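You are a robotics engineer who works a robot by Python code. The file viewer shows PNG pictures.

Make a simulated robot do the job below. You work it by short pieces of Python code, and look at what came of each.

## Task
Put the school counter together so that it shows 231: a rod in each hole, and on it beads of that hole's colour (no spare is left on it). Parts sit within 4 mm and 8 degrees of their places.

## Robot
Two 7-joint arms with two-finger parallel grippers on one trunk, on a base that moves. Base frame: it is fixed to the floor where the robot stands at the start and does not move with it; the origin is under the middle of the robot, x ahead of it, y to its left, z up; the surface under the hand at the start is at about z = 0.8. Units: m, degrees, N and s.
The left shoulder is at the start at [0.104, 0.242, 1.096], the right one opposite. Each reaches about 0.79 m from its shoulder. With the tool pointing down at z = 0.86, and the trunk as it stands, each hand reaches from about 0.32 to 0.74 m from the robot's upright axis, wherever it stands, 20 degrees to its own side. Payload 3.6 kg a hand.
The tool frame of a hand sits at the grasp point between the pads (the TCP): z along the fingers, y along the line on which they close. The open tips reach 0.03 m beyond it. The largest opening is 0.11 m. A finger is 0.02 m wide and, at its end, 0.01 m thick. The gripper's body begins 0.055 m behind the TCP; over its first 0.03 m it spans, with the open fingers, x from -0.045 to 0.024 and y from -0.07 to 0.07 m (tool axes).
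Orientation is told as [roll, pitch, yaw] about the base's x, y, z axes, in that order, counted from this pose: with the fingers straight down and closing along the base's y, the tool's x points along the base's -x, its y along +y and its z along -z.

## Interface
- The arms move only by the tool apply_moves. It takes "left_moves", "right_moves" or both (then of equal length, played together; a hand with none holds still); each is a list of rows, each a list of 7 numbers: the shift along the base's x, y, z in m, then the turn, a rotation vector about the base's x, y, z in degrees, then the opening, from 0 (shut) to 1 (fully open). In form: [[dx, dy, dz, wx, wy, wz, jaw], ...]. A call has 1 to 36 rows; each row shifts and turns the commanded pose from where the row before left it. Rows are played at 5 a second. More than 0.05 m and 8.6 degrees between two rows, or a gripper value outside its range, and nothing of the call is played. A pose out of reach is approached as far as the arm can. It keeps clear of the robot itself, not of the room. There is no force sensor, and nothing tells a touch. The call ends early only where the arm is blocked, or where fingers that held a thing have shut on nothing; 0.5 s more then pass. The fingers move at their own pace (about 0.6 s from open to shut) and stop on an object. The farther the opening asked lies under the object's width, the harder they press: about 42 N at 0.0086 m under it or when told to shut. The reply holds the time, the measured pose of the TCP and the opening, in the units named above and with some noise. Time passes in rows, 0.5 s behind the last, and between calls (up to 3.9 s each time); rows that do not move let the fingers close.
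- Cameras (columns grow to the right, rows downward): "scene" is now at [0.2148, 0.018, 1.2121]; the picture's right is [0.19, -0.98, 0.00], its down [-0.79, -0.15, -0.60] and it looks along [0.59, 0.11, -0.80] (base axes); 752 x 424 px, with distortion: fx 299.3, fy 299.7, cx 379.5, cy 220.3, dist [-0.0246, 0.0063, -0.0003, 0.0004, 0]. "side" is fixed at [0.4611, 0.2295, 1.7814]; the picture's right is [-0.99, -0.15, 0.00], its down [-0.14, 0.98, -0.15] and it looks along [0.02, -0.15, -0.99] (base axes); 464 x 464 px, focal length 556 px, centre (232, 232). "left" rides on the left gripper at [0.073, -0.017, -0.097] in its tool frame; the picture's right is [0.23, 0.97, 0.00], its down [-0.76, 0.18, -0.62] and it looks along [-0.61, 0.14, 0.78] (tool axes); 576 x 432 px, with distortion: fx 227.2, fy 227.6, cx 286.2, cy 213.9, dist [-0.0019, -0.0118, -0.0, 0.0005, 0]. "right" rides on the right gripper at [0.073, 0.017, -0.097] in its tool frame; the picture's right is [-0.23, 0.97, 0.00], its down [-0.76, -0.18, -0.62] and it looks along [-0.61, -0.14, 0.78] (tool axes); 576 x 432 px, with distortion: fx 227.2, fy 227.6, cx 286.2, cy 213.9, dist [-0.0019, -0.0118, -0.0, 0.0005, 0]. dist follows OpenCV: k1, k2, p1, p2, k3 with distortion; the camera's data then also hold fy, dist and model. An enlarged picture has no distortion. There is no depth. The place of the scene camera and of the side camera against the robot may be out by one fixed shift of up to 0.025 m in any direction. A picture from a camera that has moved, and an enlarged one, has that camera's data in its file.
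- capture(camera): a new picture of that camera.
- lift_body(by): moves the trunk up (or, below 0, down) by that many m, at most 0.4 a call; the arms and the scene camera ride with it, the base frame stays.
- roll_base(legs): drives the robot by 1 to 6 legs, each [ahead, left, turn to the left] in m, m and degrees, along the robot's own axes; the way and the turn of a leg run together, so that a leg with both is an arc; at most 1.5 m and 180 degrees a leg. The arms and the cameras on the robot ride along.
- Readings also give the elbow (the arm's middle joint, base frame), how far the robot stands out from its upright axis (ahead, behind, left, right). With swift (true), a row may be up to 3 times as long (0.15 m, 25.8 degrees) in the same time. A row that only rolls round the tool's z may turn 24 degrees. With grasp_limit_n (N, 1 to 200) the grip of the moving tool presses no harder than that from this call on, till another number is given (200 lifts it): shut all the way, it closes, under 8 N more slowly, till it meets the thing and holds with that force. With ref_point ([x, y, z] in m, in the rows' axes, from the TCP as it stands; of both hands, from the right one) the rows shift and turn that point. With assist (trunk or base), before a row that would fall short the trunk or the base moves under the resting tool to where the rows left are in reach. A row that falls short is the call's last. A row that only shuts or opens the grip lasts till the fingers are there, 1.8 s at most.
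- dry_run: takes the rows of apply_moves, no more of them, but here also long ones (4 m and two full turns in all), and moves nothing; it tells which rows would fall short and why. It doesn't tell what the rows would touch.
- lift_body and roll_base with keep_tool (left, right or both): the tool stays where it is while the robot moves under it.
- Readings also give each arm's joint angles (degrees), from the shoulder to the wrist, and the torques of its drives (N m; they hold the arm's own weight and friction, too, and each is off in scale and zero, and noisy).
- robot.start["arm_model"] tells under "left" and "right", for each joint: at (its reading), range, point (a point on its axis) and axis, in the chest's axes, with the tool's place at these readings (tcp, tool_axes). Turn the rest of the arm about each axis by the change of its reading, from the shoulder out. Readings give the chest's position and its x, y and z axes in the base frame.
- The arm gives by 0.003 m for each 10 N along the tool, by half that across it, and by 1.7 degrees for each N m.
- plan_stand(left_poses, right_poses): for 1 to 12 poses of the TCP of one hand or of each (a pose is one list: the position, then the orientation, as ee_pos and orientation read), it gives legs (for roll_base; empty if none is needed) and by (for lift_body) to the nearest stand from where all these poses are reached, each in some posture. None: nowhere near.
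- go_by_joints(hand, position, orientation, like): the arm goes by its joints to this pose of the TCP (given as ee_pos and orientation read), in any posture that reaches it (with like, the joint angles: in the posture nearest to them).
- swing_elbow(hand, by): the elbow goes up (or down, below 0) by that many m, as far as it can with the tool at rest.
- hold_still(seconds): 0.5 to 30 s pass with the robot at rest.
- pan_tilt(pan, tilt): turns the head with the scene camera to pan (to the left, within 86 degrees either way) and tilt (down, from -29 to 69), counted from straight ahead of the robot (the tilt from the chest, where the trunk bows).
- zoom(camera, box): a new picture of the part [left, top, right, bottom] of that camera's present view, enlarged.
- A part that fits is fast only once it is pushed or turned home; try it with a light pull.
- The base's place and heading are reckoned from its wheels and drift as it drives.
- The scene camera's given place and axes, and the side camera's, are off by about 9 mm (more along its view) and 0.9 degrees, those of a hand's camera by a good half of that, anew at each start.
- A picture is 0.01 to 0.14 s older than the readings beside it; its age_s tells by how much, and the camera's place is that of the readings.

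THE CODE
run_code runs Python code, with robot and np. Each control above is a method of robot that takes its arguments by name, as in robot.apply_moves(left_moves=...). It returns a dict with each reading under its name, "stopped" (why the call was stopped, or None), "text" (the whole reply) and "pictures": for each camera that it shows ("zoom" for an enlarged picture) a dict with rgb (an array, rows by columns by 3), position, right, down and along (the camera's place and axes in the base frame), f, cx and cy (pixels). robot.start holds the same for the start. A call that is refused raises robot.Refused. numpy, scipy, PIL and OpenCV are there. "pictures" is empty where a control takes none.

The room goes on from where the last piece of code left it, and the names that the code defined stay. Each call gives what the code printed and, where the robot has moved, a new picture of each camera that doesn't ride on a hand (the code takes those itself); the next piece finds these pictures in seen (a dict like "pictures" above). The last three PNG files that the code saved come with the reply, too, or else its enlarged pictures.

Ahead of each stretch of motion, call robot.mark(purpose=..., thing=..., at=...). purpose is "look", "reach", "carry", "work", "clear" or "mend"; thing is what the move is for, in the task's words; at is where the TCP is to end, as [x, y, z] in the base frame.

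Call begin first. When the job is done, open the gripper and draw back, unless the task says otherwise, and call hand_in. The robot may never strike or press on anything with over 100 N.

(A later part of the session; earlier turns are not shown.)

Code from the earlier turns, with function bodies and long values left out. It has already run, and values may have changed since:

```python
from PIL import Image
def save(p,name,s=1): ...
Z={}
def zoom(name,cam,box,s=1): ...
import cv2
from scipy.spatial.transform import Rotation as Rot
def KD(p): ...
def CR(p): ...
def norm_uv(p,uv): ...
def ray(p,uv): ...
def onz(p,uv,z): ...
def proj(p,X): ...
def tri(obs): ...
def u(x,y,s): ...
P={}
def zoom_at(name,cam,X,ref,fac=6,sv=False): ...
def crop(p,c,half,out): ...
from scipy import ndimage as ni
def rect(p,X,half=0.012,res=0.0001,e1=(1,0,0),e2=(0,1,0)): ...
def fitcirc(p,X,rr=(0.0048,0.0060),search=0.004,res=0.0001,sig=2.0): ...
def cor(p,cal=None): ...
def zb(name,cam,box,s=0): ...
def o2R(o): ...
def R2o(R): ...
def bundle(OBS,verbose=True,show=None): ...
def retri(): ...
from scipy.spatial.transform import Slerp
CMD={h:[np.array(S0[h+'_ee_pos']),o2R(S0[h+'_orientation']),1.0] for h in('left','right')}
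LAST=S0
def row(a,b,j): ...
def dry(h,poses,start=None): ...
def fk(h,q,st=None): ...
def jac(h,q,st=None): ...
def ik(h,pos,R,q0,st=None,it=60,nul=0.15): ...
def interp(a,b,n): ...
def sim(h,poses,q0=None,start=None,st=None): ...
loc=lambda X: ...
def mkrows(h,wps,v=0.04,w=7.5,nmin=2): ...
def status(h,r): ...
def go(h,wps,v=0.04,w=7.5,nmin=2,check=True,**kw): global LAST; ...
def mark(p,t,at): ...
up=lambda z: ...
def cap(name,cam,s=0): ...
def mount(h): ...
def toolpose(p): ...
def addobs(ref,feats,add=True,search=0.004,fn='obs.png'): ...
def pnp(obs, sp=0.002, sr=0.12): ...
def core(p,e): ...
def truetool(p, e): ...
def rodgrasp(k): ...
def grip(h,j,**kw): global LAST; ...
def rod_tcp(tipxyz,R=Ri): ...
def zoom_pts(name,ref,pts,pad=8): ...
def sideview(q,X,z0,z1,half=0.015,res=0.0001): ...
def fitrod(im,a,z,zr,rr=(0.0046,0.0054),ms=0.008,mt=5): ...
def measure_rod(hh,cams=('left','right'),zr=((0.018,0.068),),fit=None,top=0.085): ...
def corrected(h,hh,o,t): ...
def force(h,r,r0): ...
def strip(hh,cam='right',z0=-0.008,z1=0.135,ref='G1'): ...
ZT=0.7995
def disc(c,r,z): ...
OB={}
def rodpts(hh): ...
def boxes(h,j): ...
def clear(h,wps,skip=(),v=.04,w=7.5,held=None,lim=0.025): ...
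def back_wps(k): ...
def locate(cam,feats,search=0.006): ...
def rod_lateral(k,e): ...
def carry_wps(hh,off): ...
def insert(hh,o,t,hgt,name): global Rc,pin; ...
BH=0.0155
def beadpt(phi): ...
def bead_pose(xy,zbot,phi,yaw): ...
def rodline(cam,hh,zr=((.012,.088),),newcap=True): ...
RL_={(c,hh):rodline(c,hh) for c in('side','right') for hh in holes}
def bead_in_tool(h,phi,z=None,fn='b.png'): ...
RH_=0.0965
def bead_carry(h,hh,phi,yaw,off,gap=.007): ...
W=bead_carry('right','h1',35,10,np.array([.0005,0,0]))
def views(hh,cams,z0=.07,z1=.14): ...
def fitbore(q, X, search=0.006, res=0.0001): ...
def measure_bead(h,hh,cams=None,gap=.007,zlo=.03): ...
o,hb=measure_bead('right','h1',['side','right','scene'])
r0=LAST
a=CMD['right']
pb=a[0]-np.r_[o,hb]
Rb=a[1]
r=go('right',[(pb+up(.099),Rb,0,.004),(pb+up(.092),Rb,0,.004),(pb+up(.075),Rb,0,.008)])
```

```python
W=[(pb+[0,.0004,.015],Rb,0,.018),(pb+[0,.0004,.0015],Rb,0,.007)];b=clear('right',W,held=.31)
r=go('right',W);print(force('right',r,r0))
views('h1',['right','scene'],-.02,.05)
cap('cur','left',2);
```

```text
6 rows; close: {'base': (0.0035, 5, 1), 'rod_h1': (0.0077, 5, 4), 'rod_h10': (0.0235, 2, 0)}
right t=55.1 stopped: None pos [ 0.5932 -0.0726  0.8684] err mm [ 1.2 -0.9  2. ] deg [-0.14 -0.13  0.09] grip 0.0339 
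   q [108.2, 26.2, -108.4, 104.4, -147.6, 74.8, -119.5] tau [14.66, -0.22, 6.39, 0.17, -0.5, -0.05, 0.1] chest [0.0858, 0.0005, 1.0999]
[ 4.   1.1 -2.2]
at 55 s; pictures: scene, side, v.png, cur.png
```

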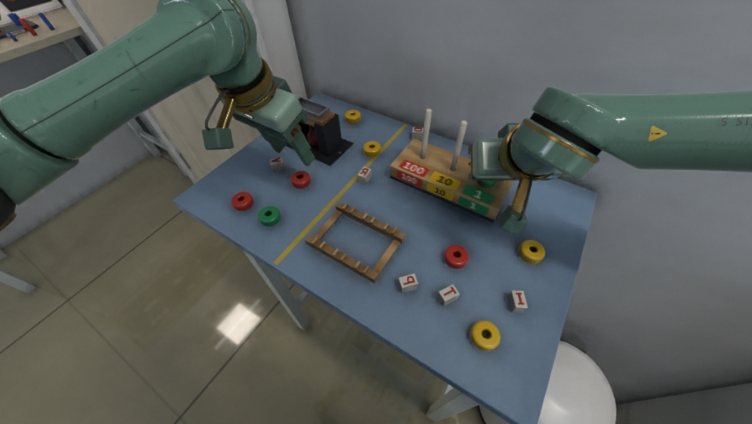

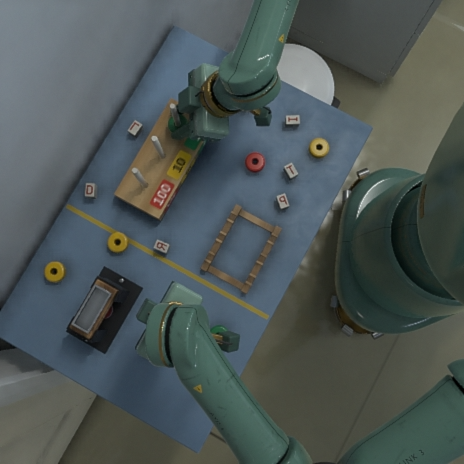

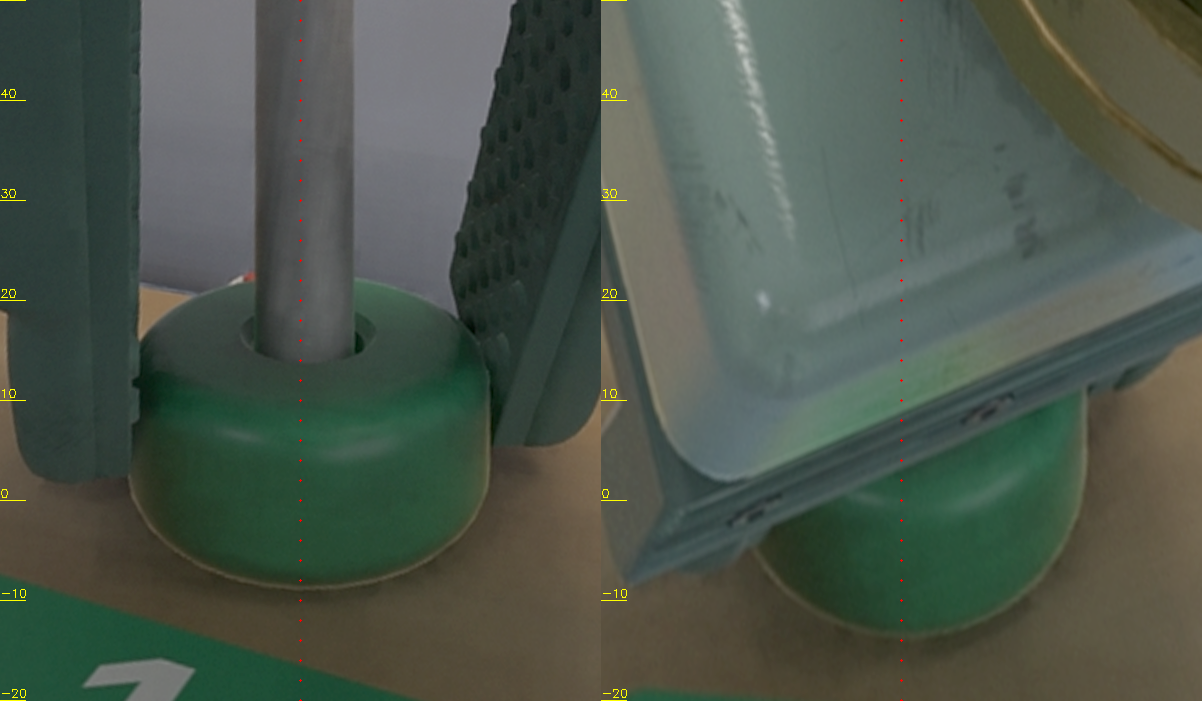

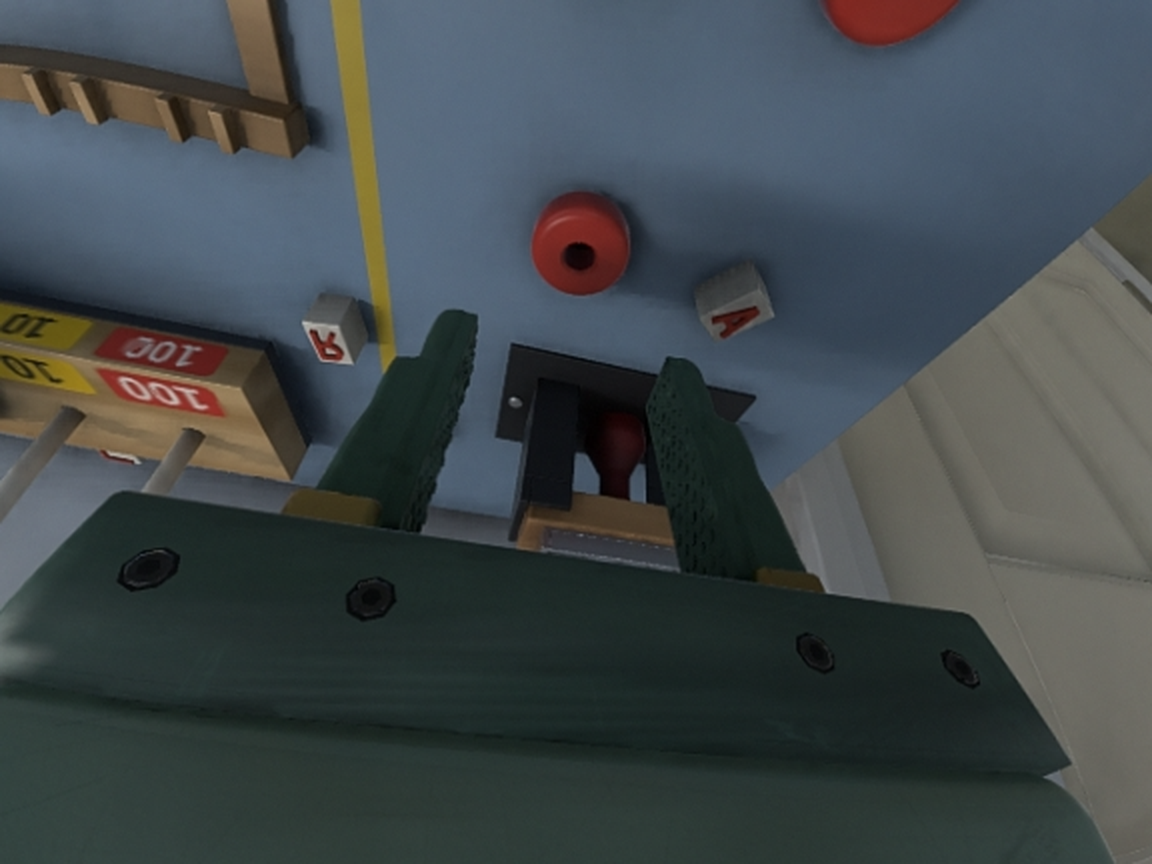

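```python
def posecl(h,t,R,j,skip=()):
    B=boxes(h,j);o={}
    for k,pts in OB.items():
        if k in skip: continue
        x=(pts-t)@R;d=np.linalg.norm(np.maximum(np.maximum(B[:,None,:,0]-x,x-B[:,None,:,1]),0),axis=2).min(1)
        if d.min()<.025:o[k]=(round(float(d.min())*1000,1),int(d.argmin()))
    return o
for h,hh,n,yws in(('left','h100',0,(-21,-35,-45)),('left','h10',0,(-21,-25)),('right','h10',1,(0,5,10)),('right','h100',1,(0,5,10)),('right','h10',2,(10,20,30))):
    for yw in yws: print(h,hh,n,yw,posecl(h,*bead_pose(P[hh],P[hh][2]+n*BH,35,yw),.45))
for h,b,yws in(('left','R3',(-21,-35)),('left','Y3',(-10,-21,-30)),('right','Y2',(20,40)),('right','R1',(10,30,50)),('right','Y1',(30,50,70))):
    for yw in yws:
        g,R=bead_pose(P[b],ZT,35,yw);print(h,b,yw,posecl(h,g,R,.5,skip=(b,)));sim(h,[(g,R)])
def campose(h,t,R):
    o,M=mount(h);p=dict(Z['R0' if h=='right' else 'L0']);p['position']=t+R@o;p['right'],p['down'],p['along']=(R@M).T;return cor(p)
for yw in(15,20,45):
  for hz in(.10,.125):
    g,R=bead_pose(P['Y2'],ZT+hz,35,yw);q=campose('right',g,R);print(yw,hz,[(proj(q,P[hh]+up(z))[0]*2).round() for hh in('h100','h10') for z in(.06,.122)])
```

```text
left h100 0 -21 {'base': (2.9, 0), 'rod_h10': (7.0, 4), 'rod_h100': (7.1, 4)}
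left h100 0 -35 {'base': (2.3, 1), 'rod_h10': (16.0, 3), 'rod_h100': (7.0, 4)}
left h100 0 -45 {'base': (2.5, 0), 'rod_h10': (17.4, 1), 'rod_h100': (7.1, 4)}
left h10 0 -21 {'base': (3.1, 0), 'rod_h1': (7.0, 4), 'rod_h10': (7.1, 4), 'rod_h100': (7.2, 4)}
left h10 0 -25 {'base': (2.3, 0), 'rod_h1': (9.4, 4), 'rod_h10': (7.1, 4), 'rod_h100': (4.8, 4)}
right h10 1 0 {'base': (18.0, 0), 'rod_h1': (7.4, 4), 'rod_h10': (19.8, 4), 'rod_h100': (16.9, 0)}
right h10 1 5 {'base': (17.9, 0), 'rod_h1': (4.6, 4), 'rod_h10': (19.7, 4), 'rod_h100': (17.2, 0)}
right h10 1 10 {'base': (17.7, 0), 'rod_h1': (1.9, 4), 'rod_h10': (19.7, 4), 'rod_h100': (18.4, 0)}
right h100 1 0 {'base': (17.9, 0), 'rod_h10': (7.3, 4), 'rod_h100': (19.8, 4)}
right h100 1 5 {'base': (17.8, 0), 'rod_h10': (4.5, 4), 'rod_h100': (19.7, 4)}
right h100 1 10 {'base': (17.6, 0), 'rod_h10': (1.9, 4), 'rod_h100': (19.7, 4)}
right h10 2 10 {'rod_h1': (3.7, 3), 'rod_h10': (19.8, 0), 'rod_h100': (18.4, 0)}
right h10 2 20 {'rod_h1': (0.0, 3), 'rod_h10': (19.8, 1), 'rod_h100': (22.7, 0)}
right h10 2 30 {'rod_h1': (0.0, 3), 'rod_h10': (19.9, 1)}
left R3 -21 {'cubeA': (12.3, 0)}
   [ 57.  57. -53. 113.  72. -76.  50.] err 0.000 margin 31 (path 31) elbow [0.25 0.49 0.97]
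left R3 -35 {'cubeA': (6.1, 2)}
   [ 55.  58. -48. 109.  83. -72.  26.] err 0.000 margin 35 (path 35) elbow [0.24 0.49 0.97]
left Y3 -10 {'press': (1.2, 4), 'base': (19.9, 3)}
   [ 73.  28. -64.  86.  64. -84.  66.] err 0.000 margin 51 (path 44) elbow [0.36 0.37 0.96]
left Y3 -21 {'press': (0.0, 4), 'base': (24.1, 3)}
   [ 72.  30. -60.  85.  69. -79.  49.] err 0.000 margin 53 (path 45) elbow [0.35 0.38 0.96]
left Y3 -30 {'press': (0.0, 4), 'base': (24.7, 3)}
   [ 71.  30. -58.  83.  74. -77.  35.] err 0.000 margin 53 (path 45) elbow [0.35 0.38 0.96]
right Y2 20 {}
   [  98.   49. -107.  132. -164.   77. -125.] err 0.000 margin -0 (path -0) elbow [ 0.33 -0.46  1.06]
right Y2 40 {}
   [ 103.   54. -112.  128. -147.   55. -144.] err 0.000 margin 16 (path 14) elbow [ 0.31 -0.48  1.08]
right R1 10 {'cubePc': (24.7, 2)}
   [ 104.   19. -113.  126. -168.   96. -100.] err 0.000 margin -4 (path -4) elbow [ 0.41 -0.32  1.09]
right R1 30 {'cubeT': (18.2, 2)}
   [ 100.   29. -110.  128. -165.   80. -119.] err 0.000 margin -1 (path -1) elbow [ 0.39 -0.37  1.07]
right R1 50 {'cubeT': (6.9, 2)}
   [ 103.   35. -112.  126. -151.   59. -137.] err 0.000 margin 13 (path 13) elbow [ 0.38 -0.4   1.08]
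right Y1 30 {'cubeI': (16.4, 1)}
   [  94.   32. -115.  151. -187.  103. -116.] err 0.000 margin -23 (path -23) elbow [ 0.38 -0.39  1.04]
right Y1 50 {'cubeI': (15.0, 3)}
   [  93.   45. -111.  149. -173.   78. -135.] err 0.000 margin -9 (path -9) elbow [ 0.34 -0.44  1.04]
right Y1 70 {'cubeI': (7.6, 3)}
   [ 100.   50. -116.  144. -151.   54. -155.] err 0.000 margin -0 (path -0) elbow [ 0.33 -0.46  1.07]
15 0.1 [array([821., 423.]), array([848., 516.]), array([757., 421.]), array([783., 522.])]
15 0.125 [array([810., 389.]), array([837., 477.]), array([748., 383.]), array([772., 480.])]
20 0.1 [array([789., 432.]), array([813., 521.]), array([731., 428.]), array([755., 527.])]
20 0.125 [array([780., 399.]), array([803., 484.]), array([723., 391.]), array([745., 485.])]
45 0.1 [array([648., 464.]), array([662., 543.]), array([611., 454.]), array([626., 546.])]
45 0.125 [array([643., 434.]), array([657., 510.]), array([606., 419.]), array([620., 507.])]
at 55 s; pictures: none, as the robot has not moved
```

```python
OB['bead_h1']=disc(P['h1'],.018,P['h1'][2]+BH)
for yw in(0,10,20): g,R=bead_pose(P['Y3'],ZT,35,yw);print(yw,posecl('left',g,R,.5,skip=('Y3',)))
a=CMD['right'];gw,Rw=bead_pose(P['Y2'],ZT+.13,32,50)
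print([(proj(campose('right',gw,Rw),P[hh]+up(z))[0]*2).round() for hh in('h100','h10') for z in(.06,.122)])
mark('clear','green bead',a[0]-a[1][:,2]*.04);grip('right',.46)
W=[(a[0]-a[1][:,2]*.045,a[1],.46,.025),(gw,Rw,.5)];b=clear('right',W);assert min(v[0] for k,v in b.items() if k!='base')>.004
mark('reach','yellow bead',gw);go('right',W)
e,t,R=locate('left',['R3']);OFFL=CMD['left'][0]-t
g,R=bead_pose(P['R3'],ZT,35,-21);g=g+OFFL
W=[(g+up(.02),R,.48),(g,R,.48,.012)];b=clear('left',W);assert min(v[0] for k,v in b.items() if k!='table')>.004
mark('reach','red bead',g);go('left',W);d=bead_in_tool('left',35,P['R3'][2])
```

```text
0 {'press': (8.2, 4), 'base': (17.6, 3)}
10 {'press': (14.5, 0), 'base': (16.9, 3), 'rod_h100': (20.2, 4)}
20 {'press': (19.6, 0), 'base': (17.3, 3), 'rod_h100': (9.7, 4)}
[array([619., 448.]), array([631., 524.]), array([585., 430.]), array([596., 517.])]
right t=55.7 stopped: None pos [ 0.5916 -0.0728  0.869 ] err mm [-0.4 -1.1  2.6] deg [-0.14 -0.13  0.09] grip 0.0508 
   q [108.2, 26.2, -108.5, 104.5, -147.7, 74.8, -119.4] tau [14.37, -0.22, 6.64, -0.37, -0.47, -0.18, 0.04] chest [0.086, 0.0005, 1.0999]
11 rows; close: {'base': (0.0058, 0, 0), 'rod_h1': (0.0104, 0, 4), 'rod_h10': (0.0186, 0, 0), 'bead_h1': (0.0063, 0, 1)}
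right t=58.4 stopped: None pos [ 0.4856 -0.1516  0.9642] err mm [-0.3 -0.5  1.4] deg [0.05 0.07 0.25] grip 0.0536 
   q [124.9, 56.3, -108.4, 127.5, -109.7, 61.3, -173.2] tau [10.31, -2.75, 6.47, -1.37, -0.18, -0.27, 0.1] chest [0.086, 0.0003, 1.1009]
pnp left [-1.2  -1.04 -0.37] [ 0.01 -0.01 -0.  ] res [-0. -0.]
true [0.5719 0.2588 0.8927] [ -0.22 -15.12 -20.93] cmd-true mm [-1.2  1.1  0.9]
6 rows; close: {'cubeA': (0.0128, 4, 0), 'R3': (0.0081, 5, 1), 'table': (0.0035, 5, 0)}
left t=59.8 stopped: None pos [0.5665 0.2629 0.8345] err mm [2.1 0.  1.2] deg [-0.12  0.15  0.09] grip 0.0543 
   q [55.8, 56.9, -50.1, 113.3, 73.1, -77.0, 49.4] tau [10.08, 5.93, 7.19, 2.35, -0.32, 0.38, -0.07] chest [0.0858, 0.0003, 1.101]
bead in tool [ 2.5  0.4 32.4] want [ 5.   0.  27.2] world diff [ 4.9 -1.4 -2.9] r 5.25 s 0.59
at 60 s; pictures: scene, side, loc.png, b.png
```

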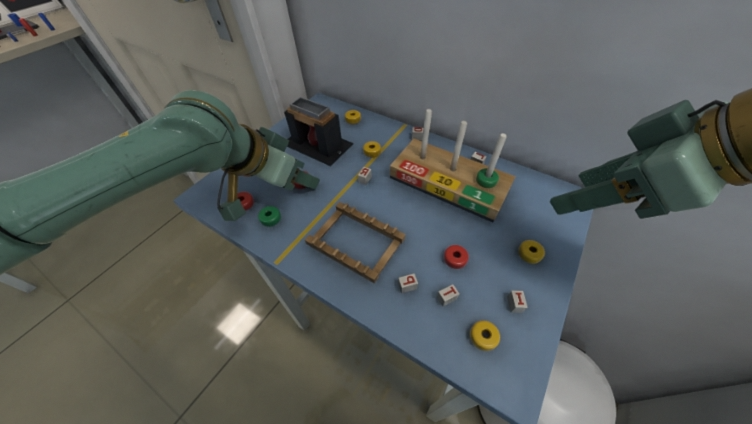

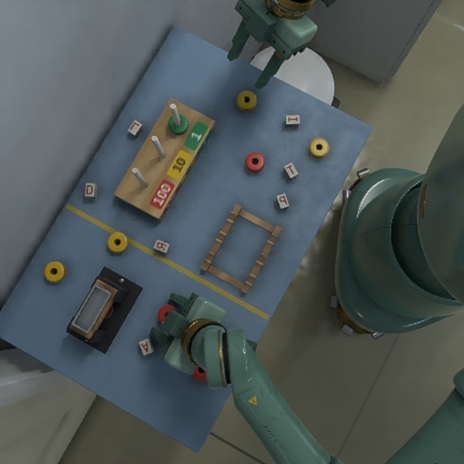

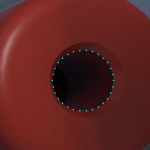

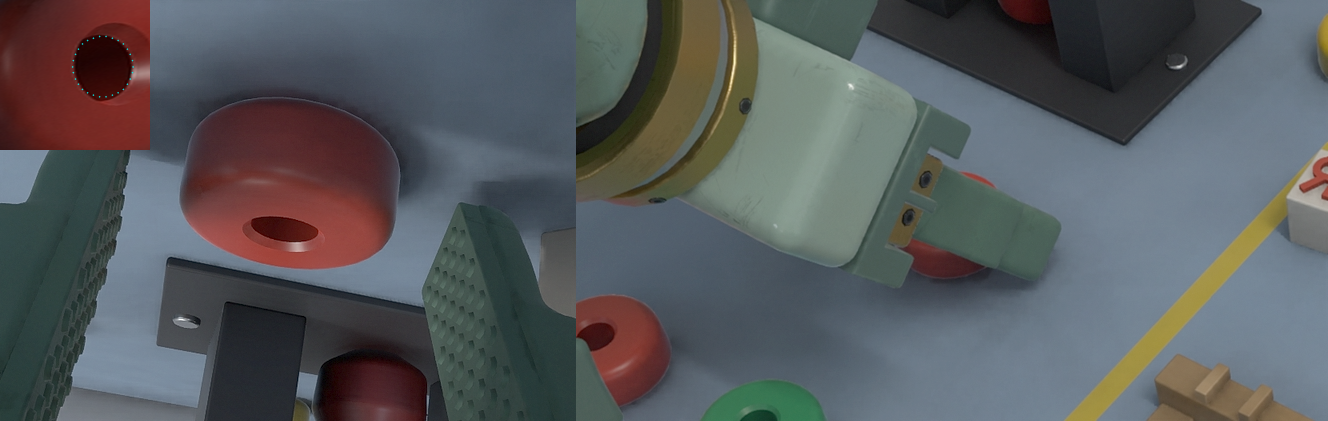

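```python
from scipy.optimize import minimize
def beadmesh(fil=.004):
    a=np.linspace(0,np.pi/2,6);pr=[(.018-fil+fil*np.cos(x),s*(BH/2-fil+fil*np.sin(x))) for x in a for s in(1,-1)]
    th=np.linspace(0,2*np.pi,72,endpoint=False);return np.array([[r*np.cos(t),r*np.sin(t),z] for r,z in pr for t in th])
BM=beadmesh()
def fitbead(q,X0):
    im=np.sqrt(q['rgb'].astype(float)+5);ch=im/im.sum(2,keepdims=True);R=CR(q)
    def hull(X):
        uv=proj(q,X+BM).astype(np.float32);H=cv2.convexHull(uv)[:,0].astype(float);H=np.vstack([H,H[:1]]);s=np.r_[0,np.cumsum(np.linalg.norm(np.diff(H,axis=0),axis=1))];t=np.linspace(0,s[-1],160,endpoint=False)
        p=np.c_[np.interp(t,s,H[:,0]),np.interp(t,s,H[:,1])];d=np.roll(p,-1,0)-np.roll(p,1,0);n=np.c_[d[:,1],-d[:,0]];return p,n/np.linalg.norm(n,axis=1)[:,None]
    x=np.zeros(3)
    for sig in(10,4,1.5):
        f=ni.gaussian_filter(ch,(sig,sig,0));gy,gx=np.gradient(f,axis=(0,1))
        def cost(x):
            p,n=hull(X0+x*.001);v=sum((ni.map_coordinates(gx[...,k],p.T[::-1],order=1)*n[:,0]+ni.map_coordinates(gy[...,k],p.T[::-1],order=1)*n[:,1])**2 for k in range(3));return -(v**.25).mean()
        x=minimize(cost,x,method='Nelder-Mead',options=dict(initial_simplex=x+np.vstack([np.zeros(3),np.eye(3)*sig*.3]),xatol=.02,fatol=1e-6)).x
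    X=X0+x*.001;v=np.clip(255*(q['rgb']/255.)**.7,0,255).astype(np.uint8)
    for p in hull(X)[0][::3]: cv2.circle(v,(int(round(p[0])),int(round(p[1]))),1,(0,255,255),-1)
    return X,v
def bead_in_tool(h,phi,dz=0):
    cap('cur',h);t,R=toolpose(Z['cur']);X=t+R@beadpt(phi)-up(dz)
    c,v=fitbead(cor(zoom_at('bz',h,X,cor(Z['cur']),fac=4)),X);Image.fromarray(v).save('b.png')
    print('bead in tool',(R.T@(c-t)*1000).round(1),'world diff',((c-X)*1000).round(1));return c-X
d=bead_in_tool('left',35)
```

```text
bead in tool [ 4.2  0.2 30.2] world diff [ 2.2 -0.7 -2. ]
at 60 s; pictures: b.png
```

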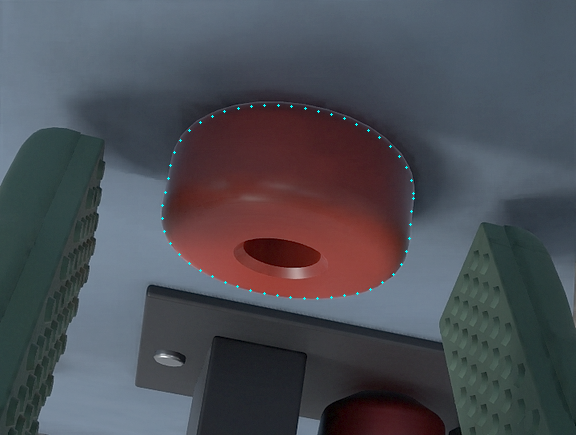

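```python
a=CMD['left'];go('left',[(a[0]+np.array([.0018,-.0006,-.0015]),a[1],.40)],nmin=1);r=grip('left',0)
assert 0.03<r['left_grip_width']<0.038
OFFL=CMD['left'][0]-bead_pose(P['R3'],ZT,35,-21)[0];print(OFFL)
del OB['R3'];d=bead_in_tool('left',35)
W=bead_carry('left','h100',35,-38,np.array([.001,0,0]))
mark('carry','red bead',W[-1][0]-up(.103));go('left',W)
views('h100',['left','right','scene'])
o,hb=measure_bead('left','h100',['left','right','scene'])
```

```text
left t=60.5 stopped: None pos [0.5669 0.2625 0.8328] err mm [0.7 0.2 1. ] deg [-0.12  0.15 -0.01] grip 0.0437 
   q [55.8, 56.5, -50.2, 112.8, 72.9, -76.9, 49.2] tau [10.78, 5.62, 7.11, 2.62, -0.21, 0.28, -0.02] chest [0.0857, 0.0003, 1.101]
left t=61.1 stopped: None pos [0.5677 0.2621 0.8335] err mm [ 1.5 -0.2  1.7] deg [-0.12  0.15 -0.01] grip 0.0336 
   q [55.9, 56.4, -50.2, 112.6, 73.0, -76.9, 49.0] tau [10.04, 5.23, 6.85, 2.26, -0.19, 0.24, -0.03] chest [0.0857, 0.0003, 1.101]
[ 0.0006  0.0005 -0.0006]
bead in tool [ 5.2  0.7 27.2] world diff [ 0.1  0.7 -0.1]
bead clearances {'rod_h100': 0.0073}
10 rows; close: {'cubeA': (0.0213, 0, 0), 'rod_h100': (0.0163, 9, 1), 'table': (0.0077, 0, 0)}
left t=63.6 stopped: None pos [0.6395 0.0468 0.9679] err mm [ 0.8 -2.  -1.2] deg [-0.12 -0.16 -0.1 ] grip 0.0336 
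   q [84.2, 20.5, -56.2, 89.9, 87.8, -98.5, 49.4] tau [15.07, 0.73, 6.88, 2.37, -0.09, 0.22, -0.01] chest [0.086, 0.0002, 1.1006]
left h100 rod: foot -0.09 top 0.21 lean 0.18 r 4.96
left bead - rod top: 1.38 mm along [-0.5003 -0.8659] score 0.86 bore [-0.3 -1.7  0. ]
right h100 rod: foot 1.64 top 1.64 lean 0.00 r 5.04
right bead - rod top: -9.02 mm along [ 0.7371 -0.6758] score 0.26 bore [-4.3  6.2  0. ]
scene h100 rod: foot 0.32 top 0.32 lean 0.00 r 5.08
scene bead - rod top: 1.27 mm along [ 0.0165 -0.9999] score 0.43 bore [-2.3 -1.6  0. ]
offset mm [-9.0814  1.312 ] bead bottom above base 105.6 tri [ -7.    0.5 121.1]
at 64 s; pictures: scene, side, b.png, v.png, m.png
```

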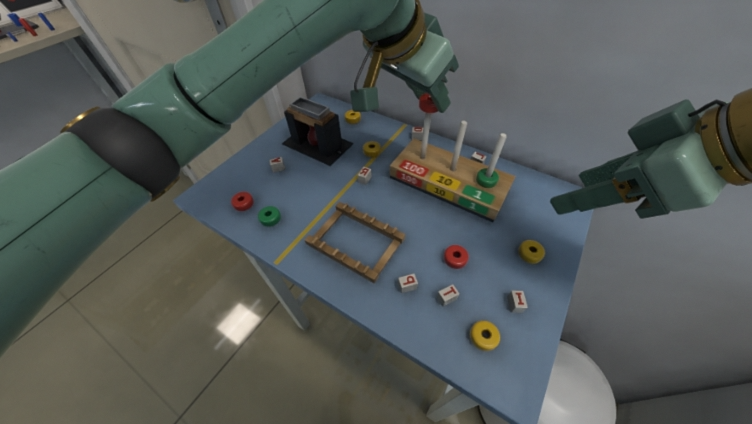

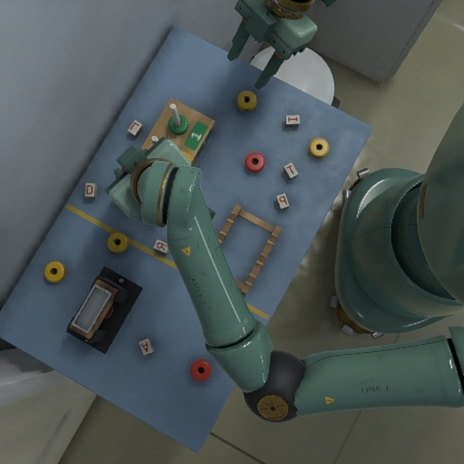

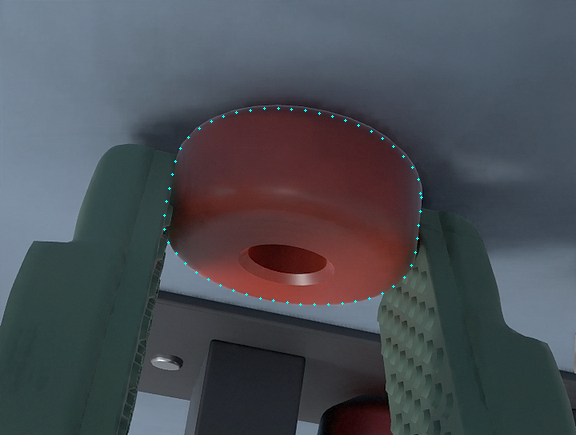

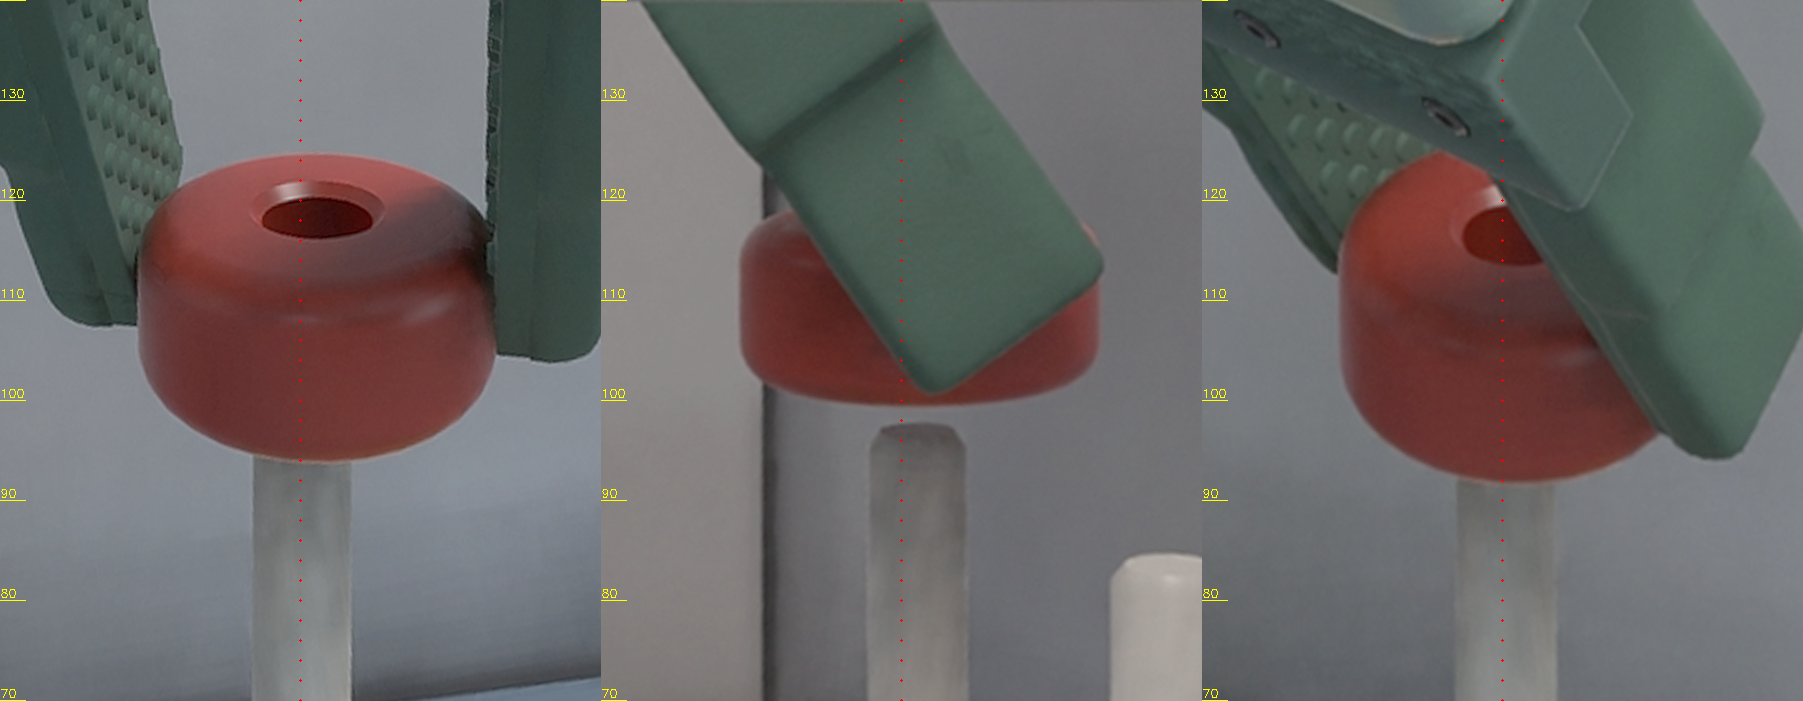

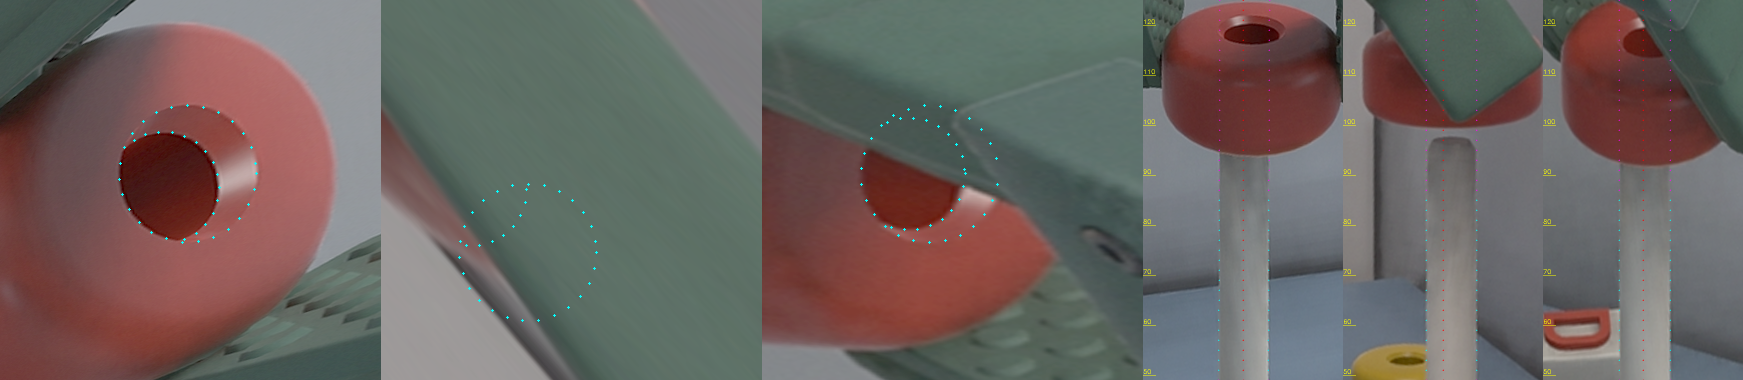

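```python
o=np.linalg.solve([[-0.5003,-0.8659],[0.7371,-0.6758]],[.00142,.00025]);print(o)
def thread(h,hh,o,hb,n,name,other):
    global pb,Rb
    r0=LAST;a=CMD[h];pb=a[0]-np.r_[o,hb];Rb=a[1];zb_=n*.016
    W=[(pb+up(.0990),Rb,0,.002),(pb+up(.093),Rb,0,.004),(pb+up(.080),Rb,0,.010),(pb+up(zb_+.012),Rb,0,.018),(pb+up(zb_+.0005),Rb,0,.007)]
    b=clear(h,W,held=.31);assert min(v[0] for k,v in b.items() if k not in('base','bead_'+hh))>.003
    mark('carry',name,W[-1][0]);r=go(h,W);print(force(h,r,r0));views(hh,[h,other],zb_-.02,zb_+.05)
thread('left','h100',o,.1012,0,'red bead','right')
```

```text
[-0.0008 -0.0012]
10 rows; close: {'base': (0.0055, 9, 0), 'rod_h10': (0.0208, 9, 4), 'rod_h100': (0.0089, 9, 4)}
left t=65.9 stopped: None pos [0.6404 0.049  0.8684] err mm [ 1. -1.  0.] deg [-0.19 -0.11 -0.16] grip 0.0336 
   q [73.2, 21.0, -58.1, 88.1, 75.1, -86.4, 41.6] tau [14.68, 0.1, 6.7, 3.28, -0.34, 0.29, -0.01] chest [0.0859, 0.0002, 1.1006]
[ 0.3  0.6 -0.6]
at 66 s; pictures: scene, side, v.png
```

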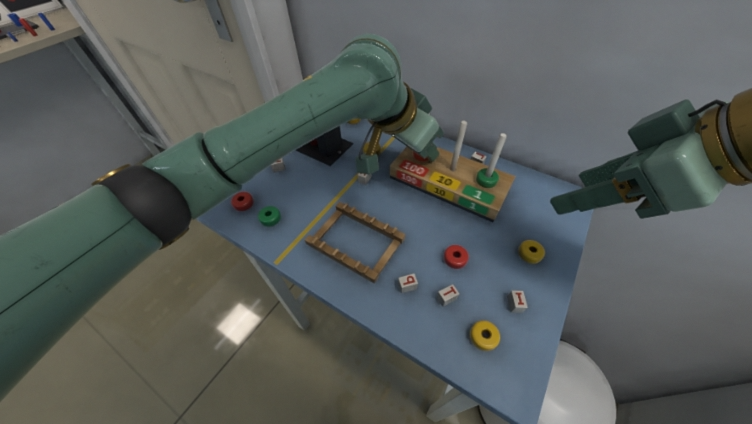

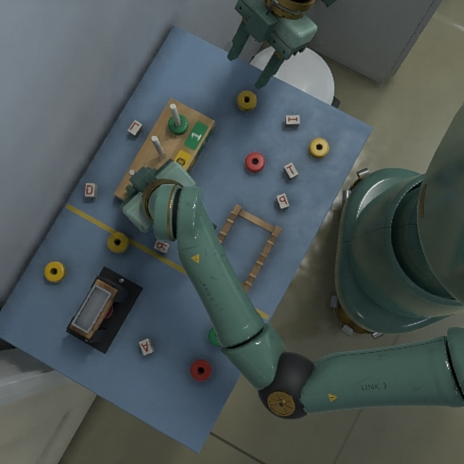

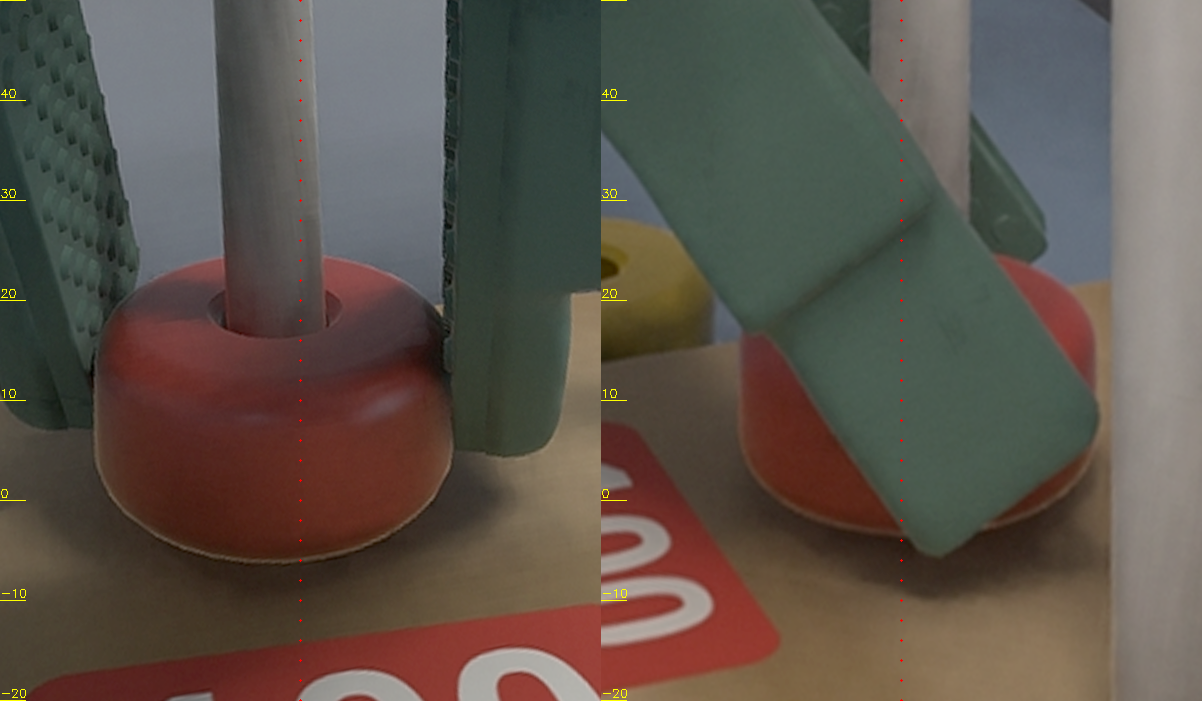

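```python
def release(h,d,name,j=.46):
    global LAST
    a=CMD[h];mark('clear',name,a[0]-a[1][:,2]*.045)
    rows=([[float(d[0]),float(d[1]),float(d[2]),0,0,0,0]] if np.linalg.norm(d)>0 else [])+[[0,0,0,0,0,0,j]]
    r=robot.apply_moves(**{h+'_moves':rows});LAST=r;CMD[h]=[a[0]+d,a[1],j];status(h,r)
release('left',np.array([-.0004,-.0007,-.0015]),'red bead')
OB['bead_h100']=disc(P['h100'],.018,P['h100'][2]+BH)
a=CMD['left'];g,R=bead_pose(P['Y3'],ZT,35,7);g=g+np.array([.0006,0,0])
pm,Rm=bead_pose([.632,.108],ZT+.075,35,-12)
W=[(a[0]-a[1][:,2]*.045,a[1],.46,.025),(pm,Rm,.47),(g-R[:,2]*.03+up(.005),R,.48),(g,R,.48,.012)];b=clear('left',W)
assert min(v[0] for k,v in b.items() if k not in('table','base'))>.004 and b['press'][0]>.008
mark('reach','yellow bead',g);go('left',W);d=bead_in_tool('left',35)
```

```text
left t=66.6 stopped: None pos [0.6398 0.0486 0.8668] err mm [ 0.8 -0.7 -0.1] deg [-0.19 -0.11 -0.16] grip 0.0507 
   q [73.0, 21.0, -58.2, 88.2, 74.9, -86.2, 41.6] tau [14.83, -0.01, 6.75, 3.27, -0.11, 0.33, -0.03] chest [0.086, 0.0002, 1.1006]
15 rows; close: {'Y3': (0.0083, 14, 0), 'press': (0.0131, 14, 4), 'base': (0.0068, 0, 1), 'rod_h10': (0.0179, 0, 1), 'rod_h100': (0.0111, 0, 4), 'bead_h100': (0.0066, 0, 1), 'table': (0.0026, 14, 0)}
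left t=69.9 stopped: None pos [0.6713 0.142  0.8327] err mm [-0.7 -1.4  0.3] deg [-0.16 -0.02  0.09] grip 0.0537 
   q [72.7, 22.8, -62.4, 84.2, 59.6, -97.3, 88.2] tau [14.79, 1.12, 6.54, 3.37, -0.5, 0.07, -0.04] chest [0.086, 0.0003, 1.1006]
bead in tool [ 4.6  2.1 27.2] world diff [0.  2.2 0.1]
at 70 s; pictures: scene, side, b.png
```

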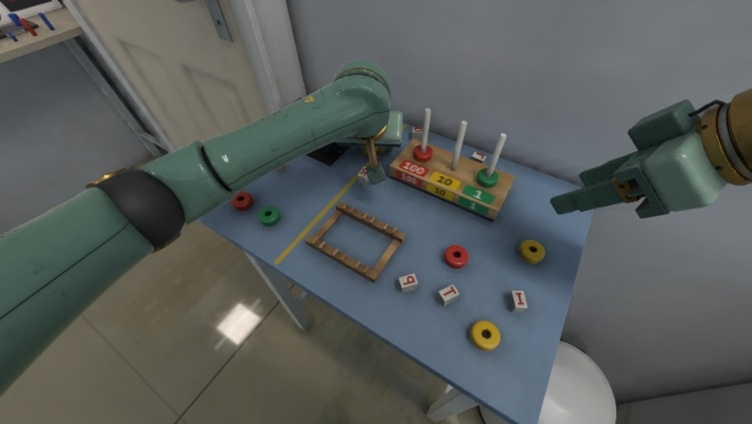

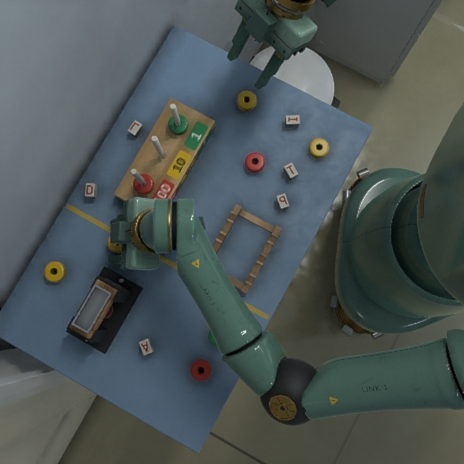

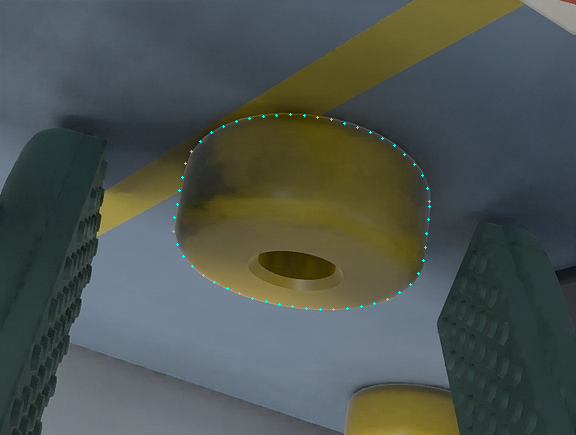

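```python
def bead_carry(h,hh,phi,yaw,off,gap=.008,mid=None):
    a=CMD[h];B0=a[0]+a[1]@beadpt(phi);end,R=bead_pose(P[hh],P[hh][2]+RH_+gap,phi,yaw);end=end+off;B1=end+R@beadpt(phi)
    s=Slerp([0,1],Rot.from_matrix([a[1],R]));W=[];L=np.linalg.norm((B1-B0)[:2])
    for f,fx,z in [(0.03,0.01,B0[2]+.035)]+[(f,fx,B1[2]+dz) for f,fx,dz in (mid or ((0.6,max(.25,1-.085/L),-.005),(1,1-.018/L,.010)))]:
        Rr=s(f).as_matrix();B=B0+(B1-B0)*fx;B[2]=z;W.append((B-Rr@beadpt(phi),Rr,0))
    W.append((end,R,0,.012))
    rows=mkrows(h,W);t,Rr=a[:2];best={}
    for r_ in rows:
      for sub in range(4):
        t=t+np.array(r_[:3])/4;Rr=Rot.from_rotvec(np.array(r_[3:6])/4,degrees=True).as_matrix()@Rr;B=t+Rr@beadpt(phi)
        for k,pts in OB.items():
            x=pts-B;d=np.hypot(np.maximum(np.linalg.norm(x[:,:2],axis=1)-.018,0),np.maximum(np.abs(x[:,2])-.008,0)).min();best[k]=min(best.get(k,9),round(float(d),4))
    print('bead clearances',{k:v for k,v in best.items() if v<.03});b=clear(h,W,held=.33)
    assert min(best.values())>0.006 and min(v[0] for k,v in b.items() if k!='table')>0.006
    return W
def close_on(h,d,b):
    a=CMD[h];d=np.array(d);d[2]=max(d[2],-.002)
    go(h,[(a[0]+d*.8,a[1],.40)],nmin=1);r=grip(h,0);assert 0.03<r[h+'_grip_width']<0.038;del OB[b]
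close_on('left',d,'Y3')
W=bead_carry('left','h10',35,-21,np.array([.001,.0005,0]),mid=((.3,.2,0),(.65,.58,.02),(1,.9,.012)))
mark('carry','yellow bead',W[-1][0]-up(.104));go('left',W)
def edges(cam,hh):
    L=rodline(cam,hh,zr=((.055,.088),));im,a,z,e1=sideview(L['q'],P[hh].copy(),.09,.125,half=.03)
    x,t,r,v=fitrod(im,a,z,((.106,.113),),rr=(.0174,.0186),ms=.007,mt=.01);off=x+t*.11-(L['x']+L['t']*.096)
    f=im.astype(float);sat=(f[...,0]-f[...,2])/f[...,0];c=int(round((x+t*.11+.03)/.0001));m=(sat[:,c-90:c+90]>.3).mean(1)>.15
    d=P[hh]+up(.103)-L['q']['position'];te=-d[2]/np.linalg.norm(d[:2]);zb_=z[m].min()+.014*te
    print(cam,'bead - rod top %.2f along'%(off*1000),e1[:2],'r %.2f'%(r*1000),'bottom ~%.1f'%(zb_*1000));return off,e1[:2],zb_
def bore(cam,hh,gap=.008):
    cap('cur',cam);X=P[hh]+up(RH_+gap+BH);q=cor(zoom_at('tmpb',cam,X,cor(Z['cur'])));C,s,v=fitbore(q,X,search=.008);Image.fromarray(v).save('m.png')
    L=rodline(cam,hh,zr=((.055,.083),),newcap=False);x=(C-P[hh])@L['e1']-(L['x']+L['t']*.096);print(cam,'bore - rod top: %.2f mm along'%(x*1000),L['e1'][:2],'score %.2f'%s);return x,L['e1'][:2]
views('h10',['left','right']);x1,e1=bore('left','h10');x2,e2,hb=edges('right','h10');o=np.linalg.solve([e1,e2],[x1,x2]);print(o*1000)
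```

```text
left t=70.6 stopped: None pos [0.6721 0.1434 0.833 ] err mm [ 0.1 -1.7  0.5] deg [-0.08 -0.01  0.14] grip 0.0438 
   q [72.7, 23.0, -62.3, 84.4, 59.8, -97.2, 88.0] tau [15.05, 0.47, 6.4, 3.08, -0.44, -0.01, -0.01] chest [0.086, 0.0002, 1.1006]
left t=71.2 stopped: None pos [0.672  0.1431 0.8329] err mm [-0.  -2.   0.4] deg [-0.08 -0.01  0.14] grip 0.034 
   q [72.7, 23.0, -62.3, 84.3, 59.8, -97.3, 88.0] tau [15.07, 1.14, 6.65, 3.22, -0.41, 0.0, -0.04] chest [0.086, 0.0002, 1.1006]
bead clearances {'press': 0.0268, 'rod_h10': 0.0083, 'rod_h100': 0.0237}
11 rows; close: {'press': (0.0145, 0, 4), 'rod_h10': (0.0166, 10, 1), 'rod_h100': (0.0219, 2, 4), 'table': (0.0074, 0, 0)}
left t=73.8 stopped: None pos [ 0.6158 -0.0093  0.97  ] err mm [ 0.5  0.4 -0.1] deg [-0.15 -0.16  0.14] grip 0.0333 
   q [84.5, 9.8, -59.4, 91.4, 79.7, -112.0, 80.7] tau [15.43, -1.06, 6.73, 2.0, -0.34, 0.18, -0.07] chest [0.086, 0.0003, 1.1006]
left h10 rod: foot -1.13 top -1.23 lean -0.06 r 4.88
left bore - rod top: 0.56 mm along [-0.2413 -0.9705] score 0.81
right h10 rod: foot 0.84 top 0.84 lean 0.00 r 4.96
right bead - rod top 0.36 along [ 0.6863 -0.7273] r 18.60 bottom ~103.4
[-0.0651 -0.5564]
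at 74 s; pictures: scene, side, v.png, m.png
```

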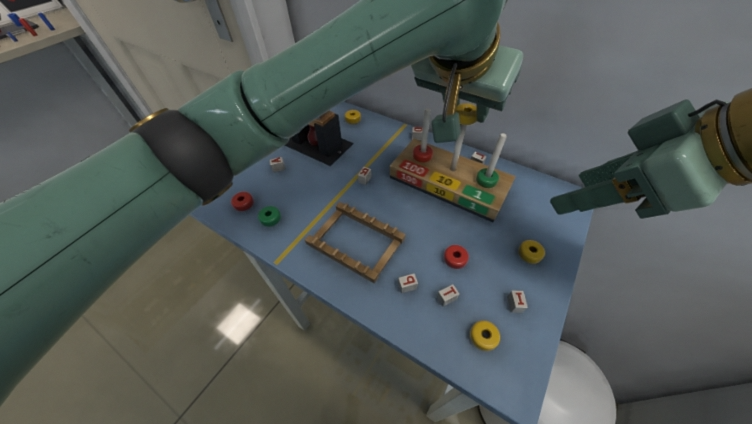

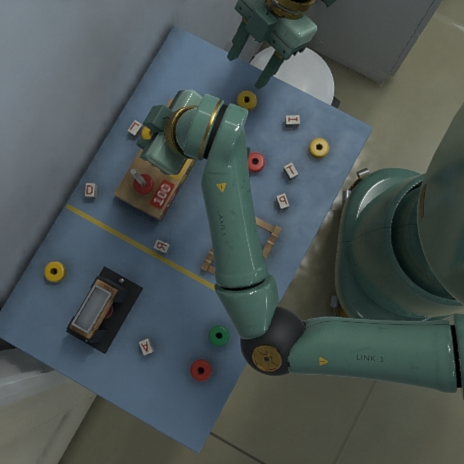

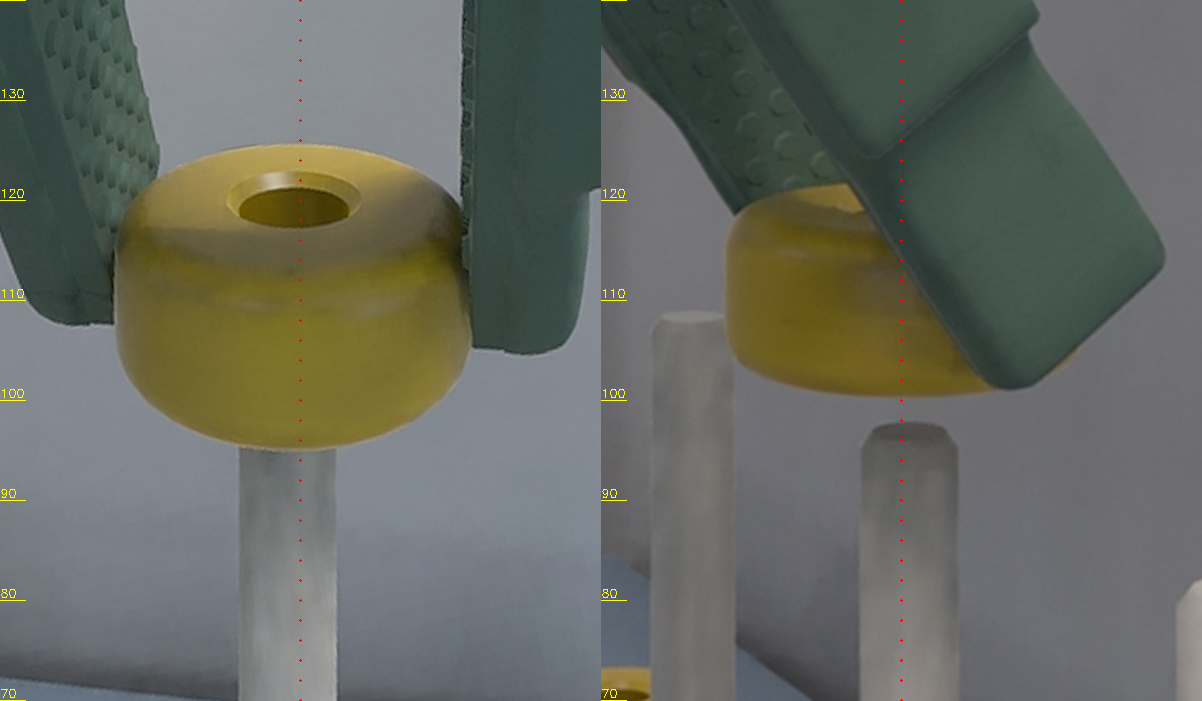

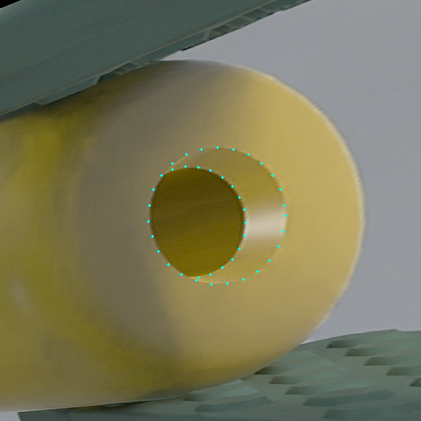

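```python
o=np.linalg.solve([e1,e2],[x1,-.00045]);print(o*1000)
thread('left','h10',o*.8,.1038,0,'yellow bead','right')
```

```text
[-0.9991 -0.3241]
11 rows; close: {'base': (0.0036, 10, 0), 'rod_h1': (0.0072, 10, 4), 'rod_h10': (0.0073, 10, 4), 'rod_h100': (0.0074, 10, 4), 'bead_h1': (0.0153, 10, 3), 'bead_h100': (0.0129, 8, 0)}
left t=76.2 stopped: None pos [ 0.6175 -0.0104  0.8671] err mm [ 1.4 -1.   0.3] deg [-0.15 -0.16  0.14] grip 0.0333 
   q [73.9, 11.2, -63.7, 89.8, 64.6, -98.2, 74.0] tau [14.45, -1.02, 6.54, 2.95, -0.46, 0.21, -0.07] chest [0.086, 0.0002, 1.1006]
[ 1.9 -0.5 -1. ]
at 76 s; pictures: scene, side, v.png
```

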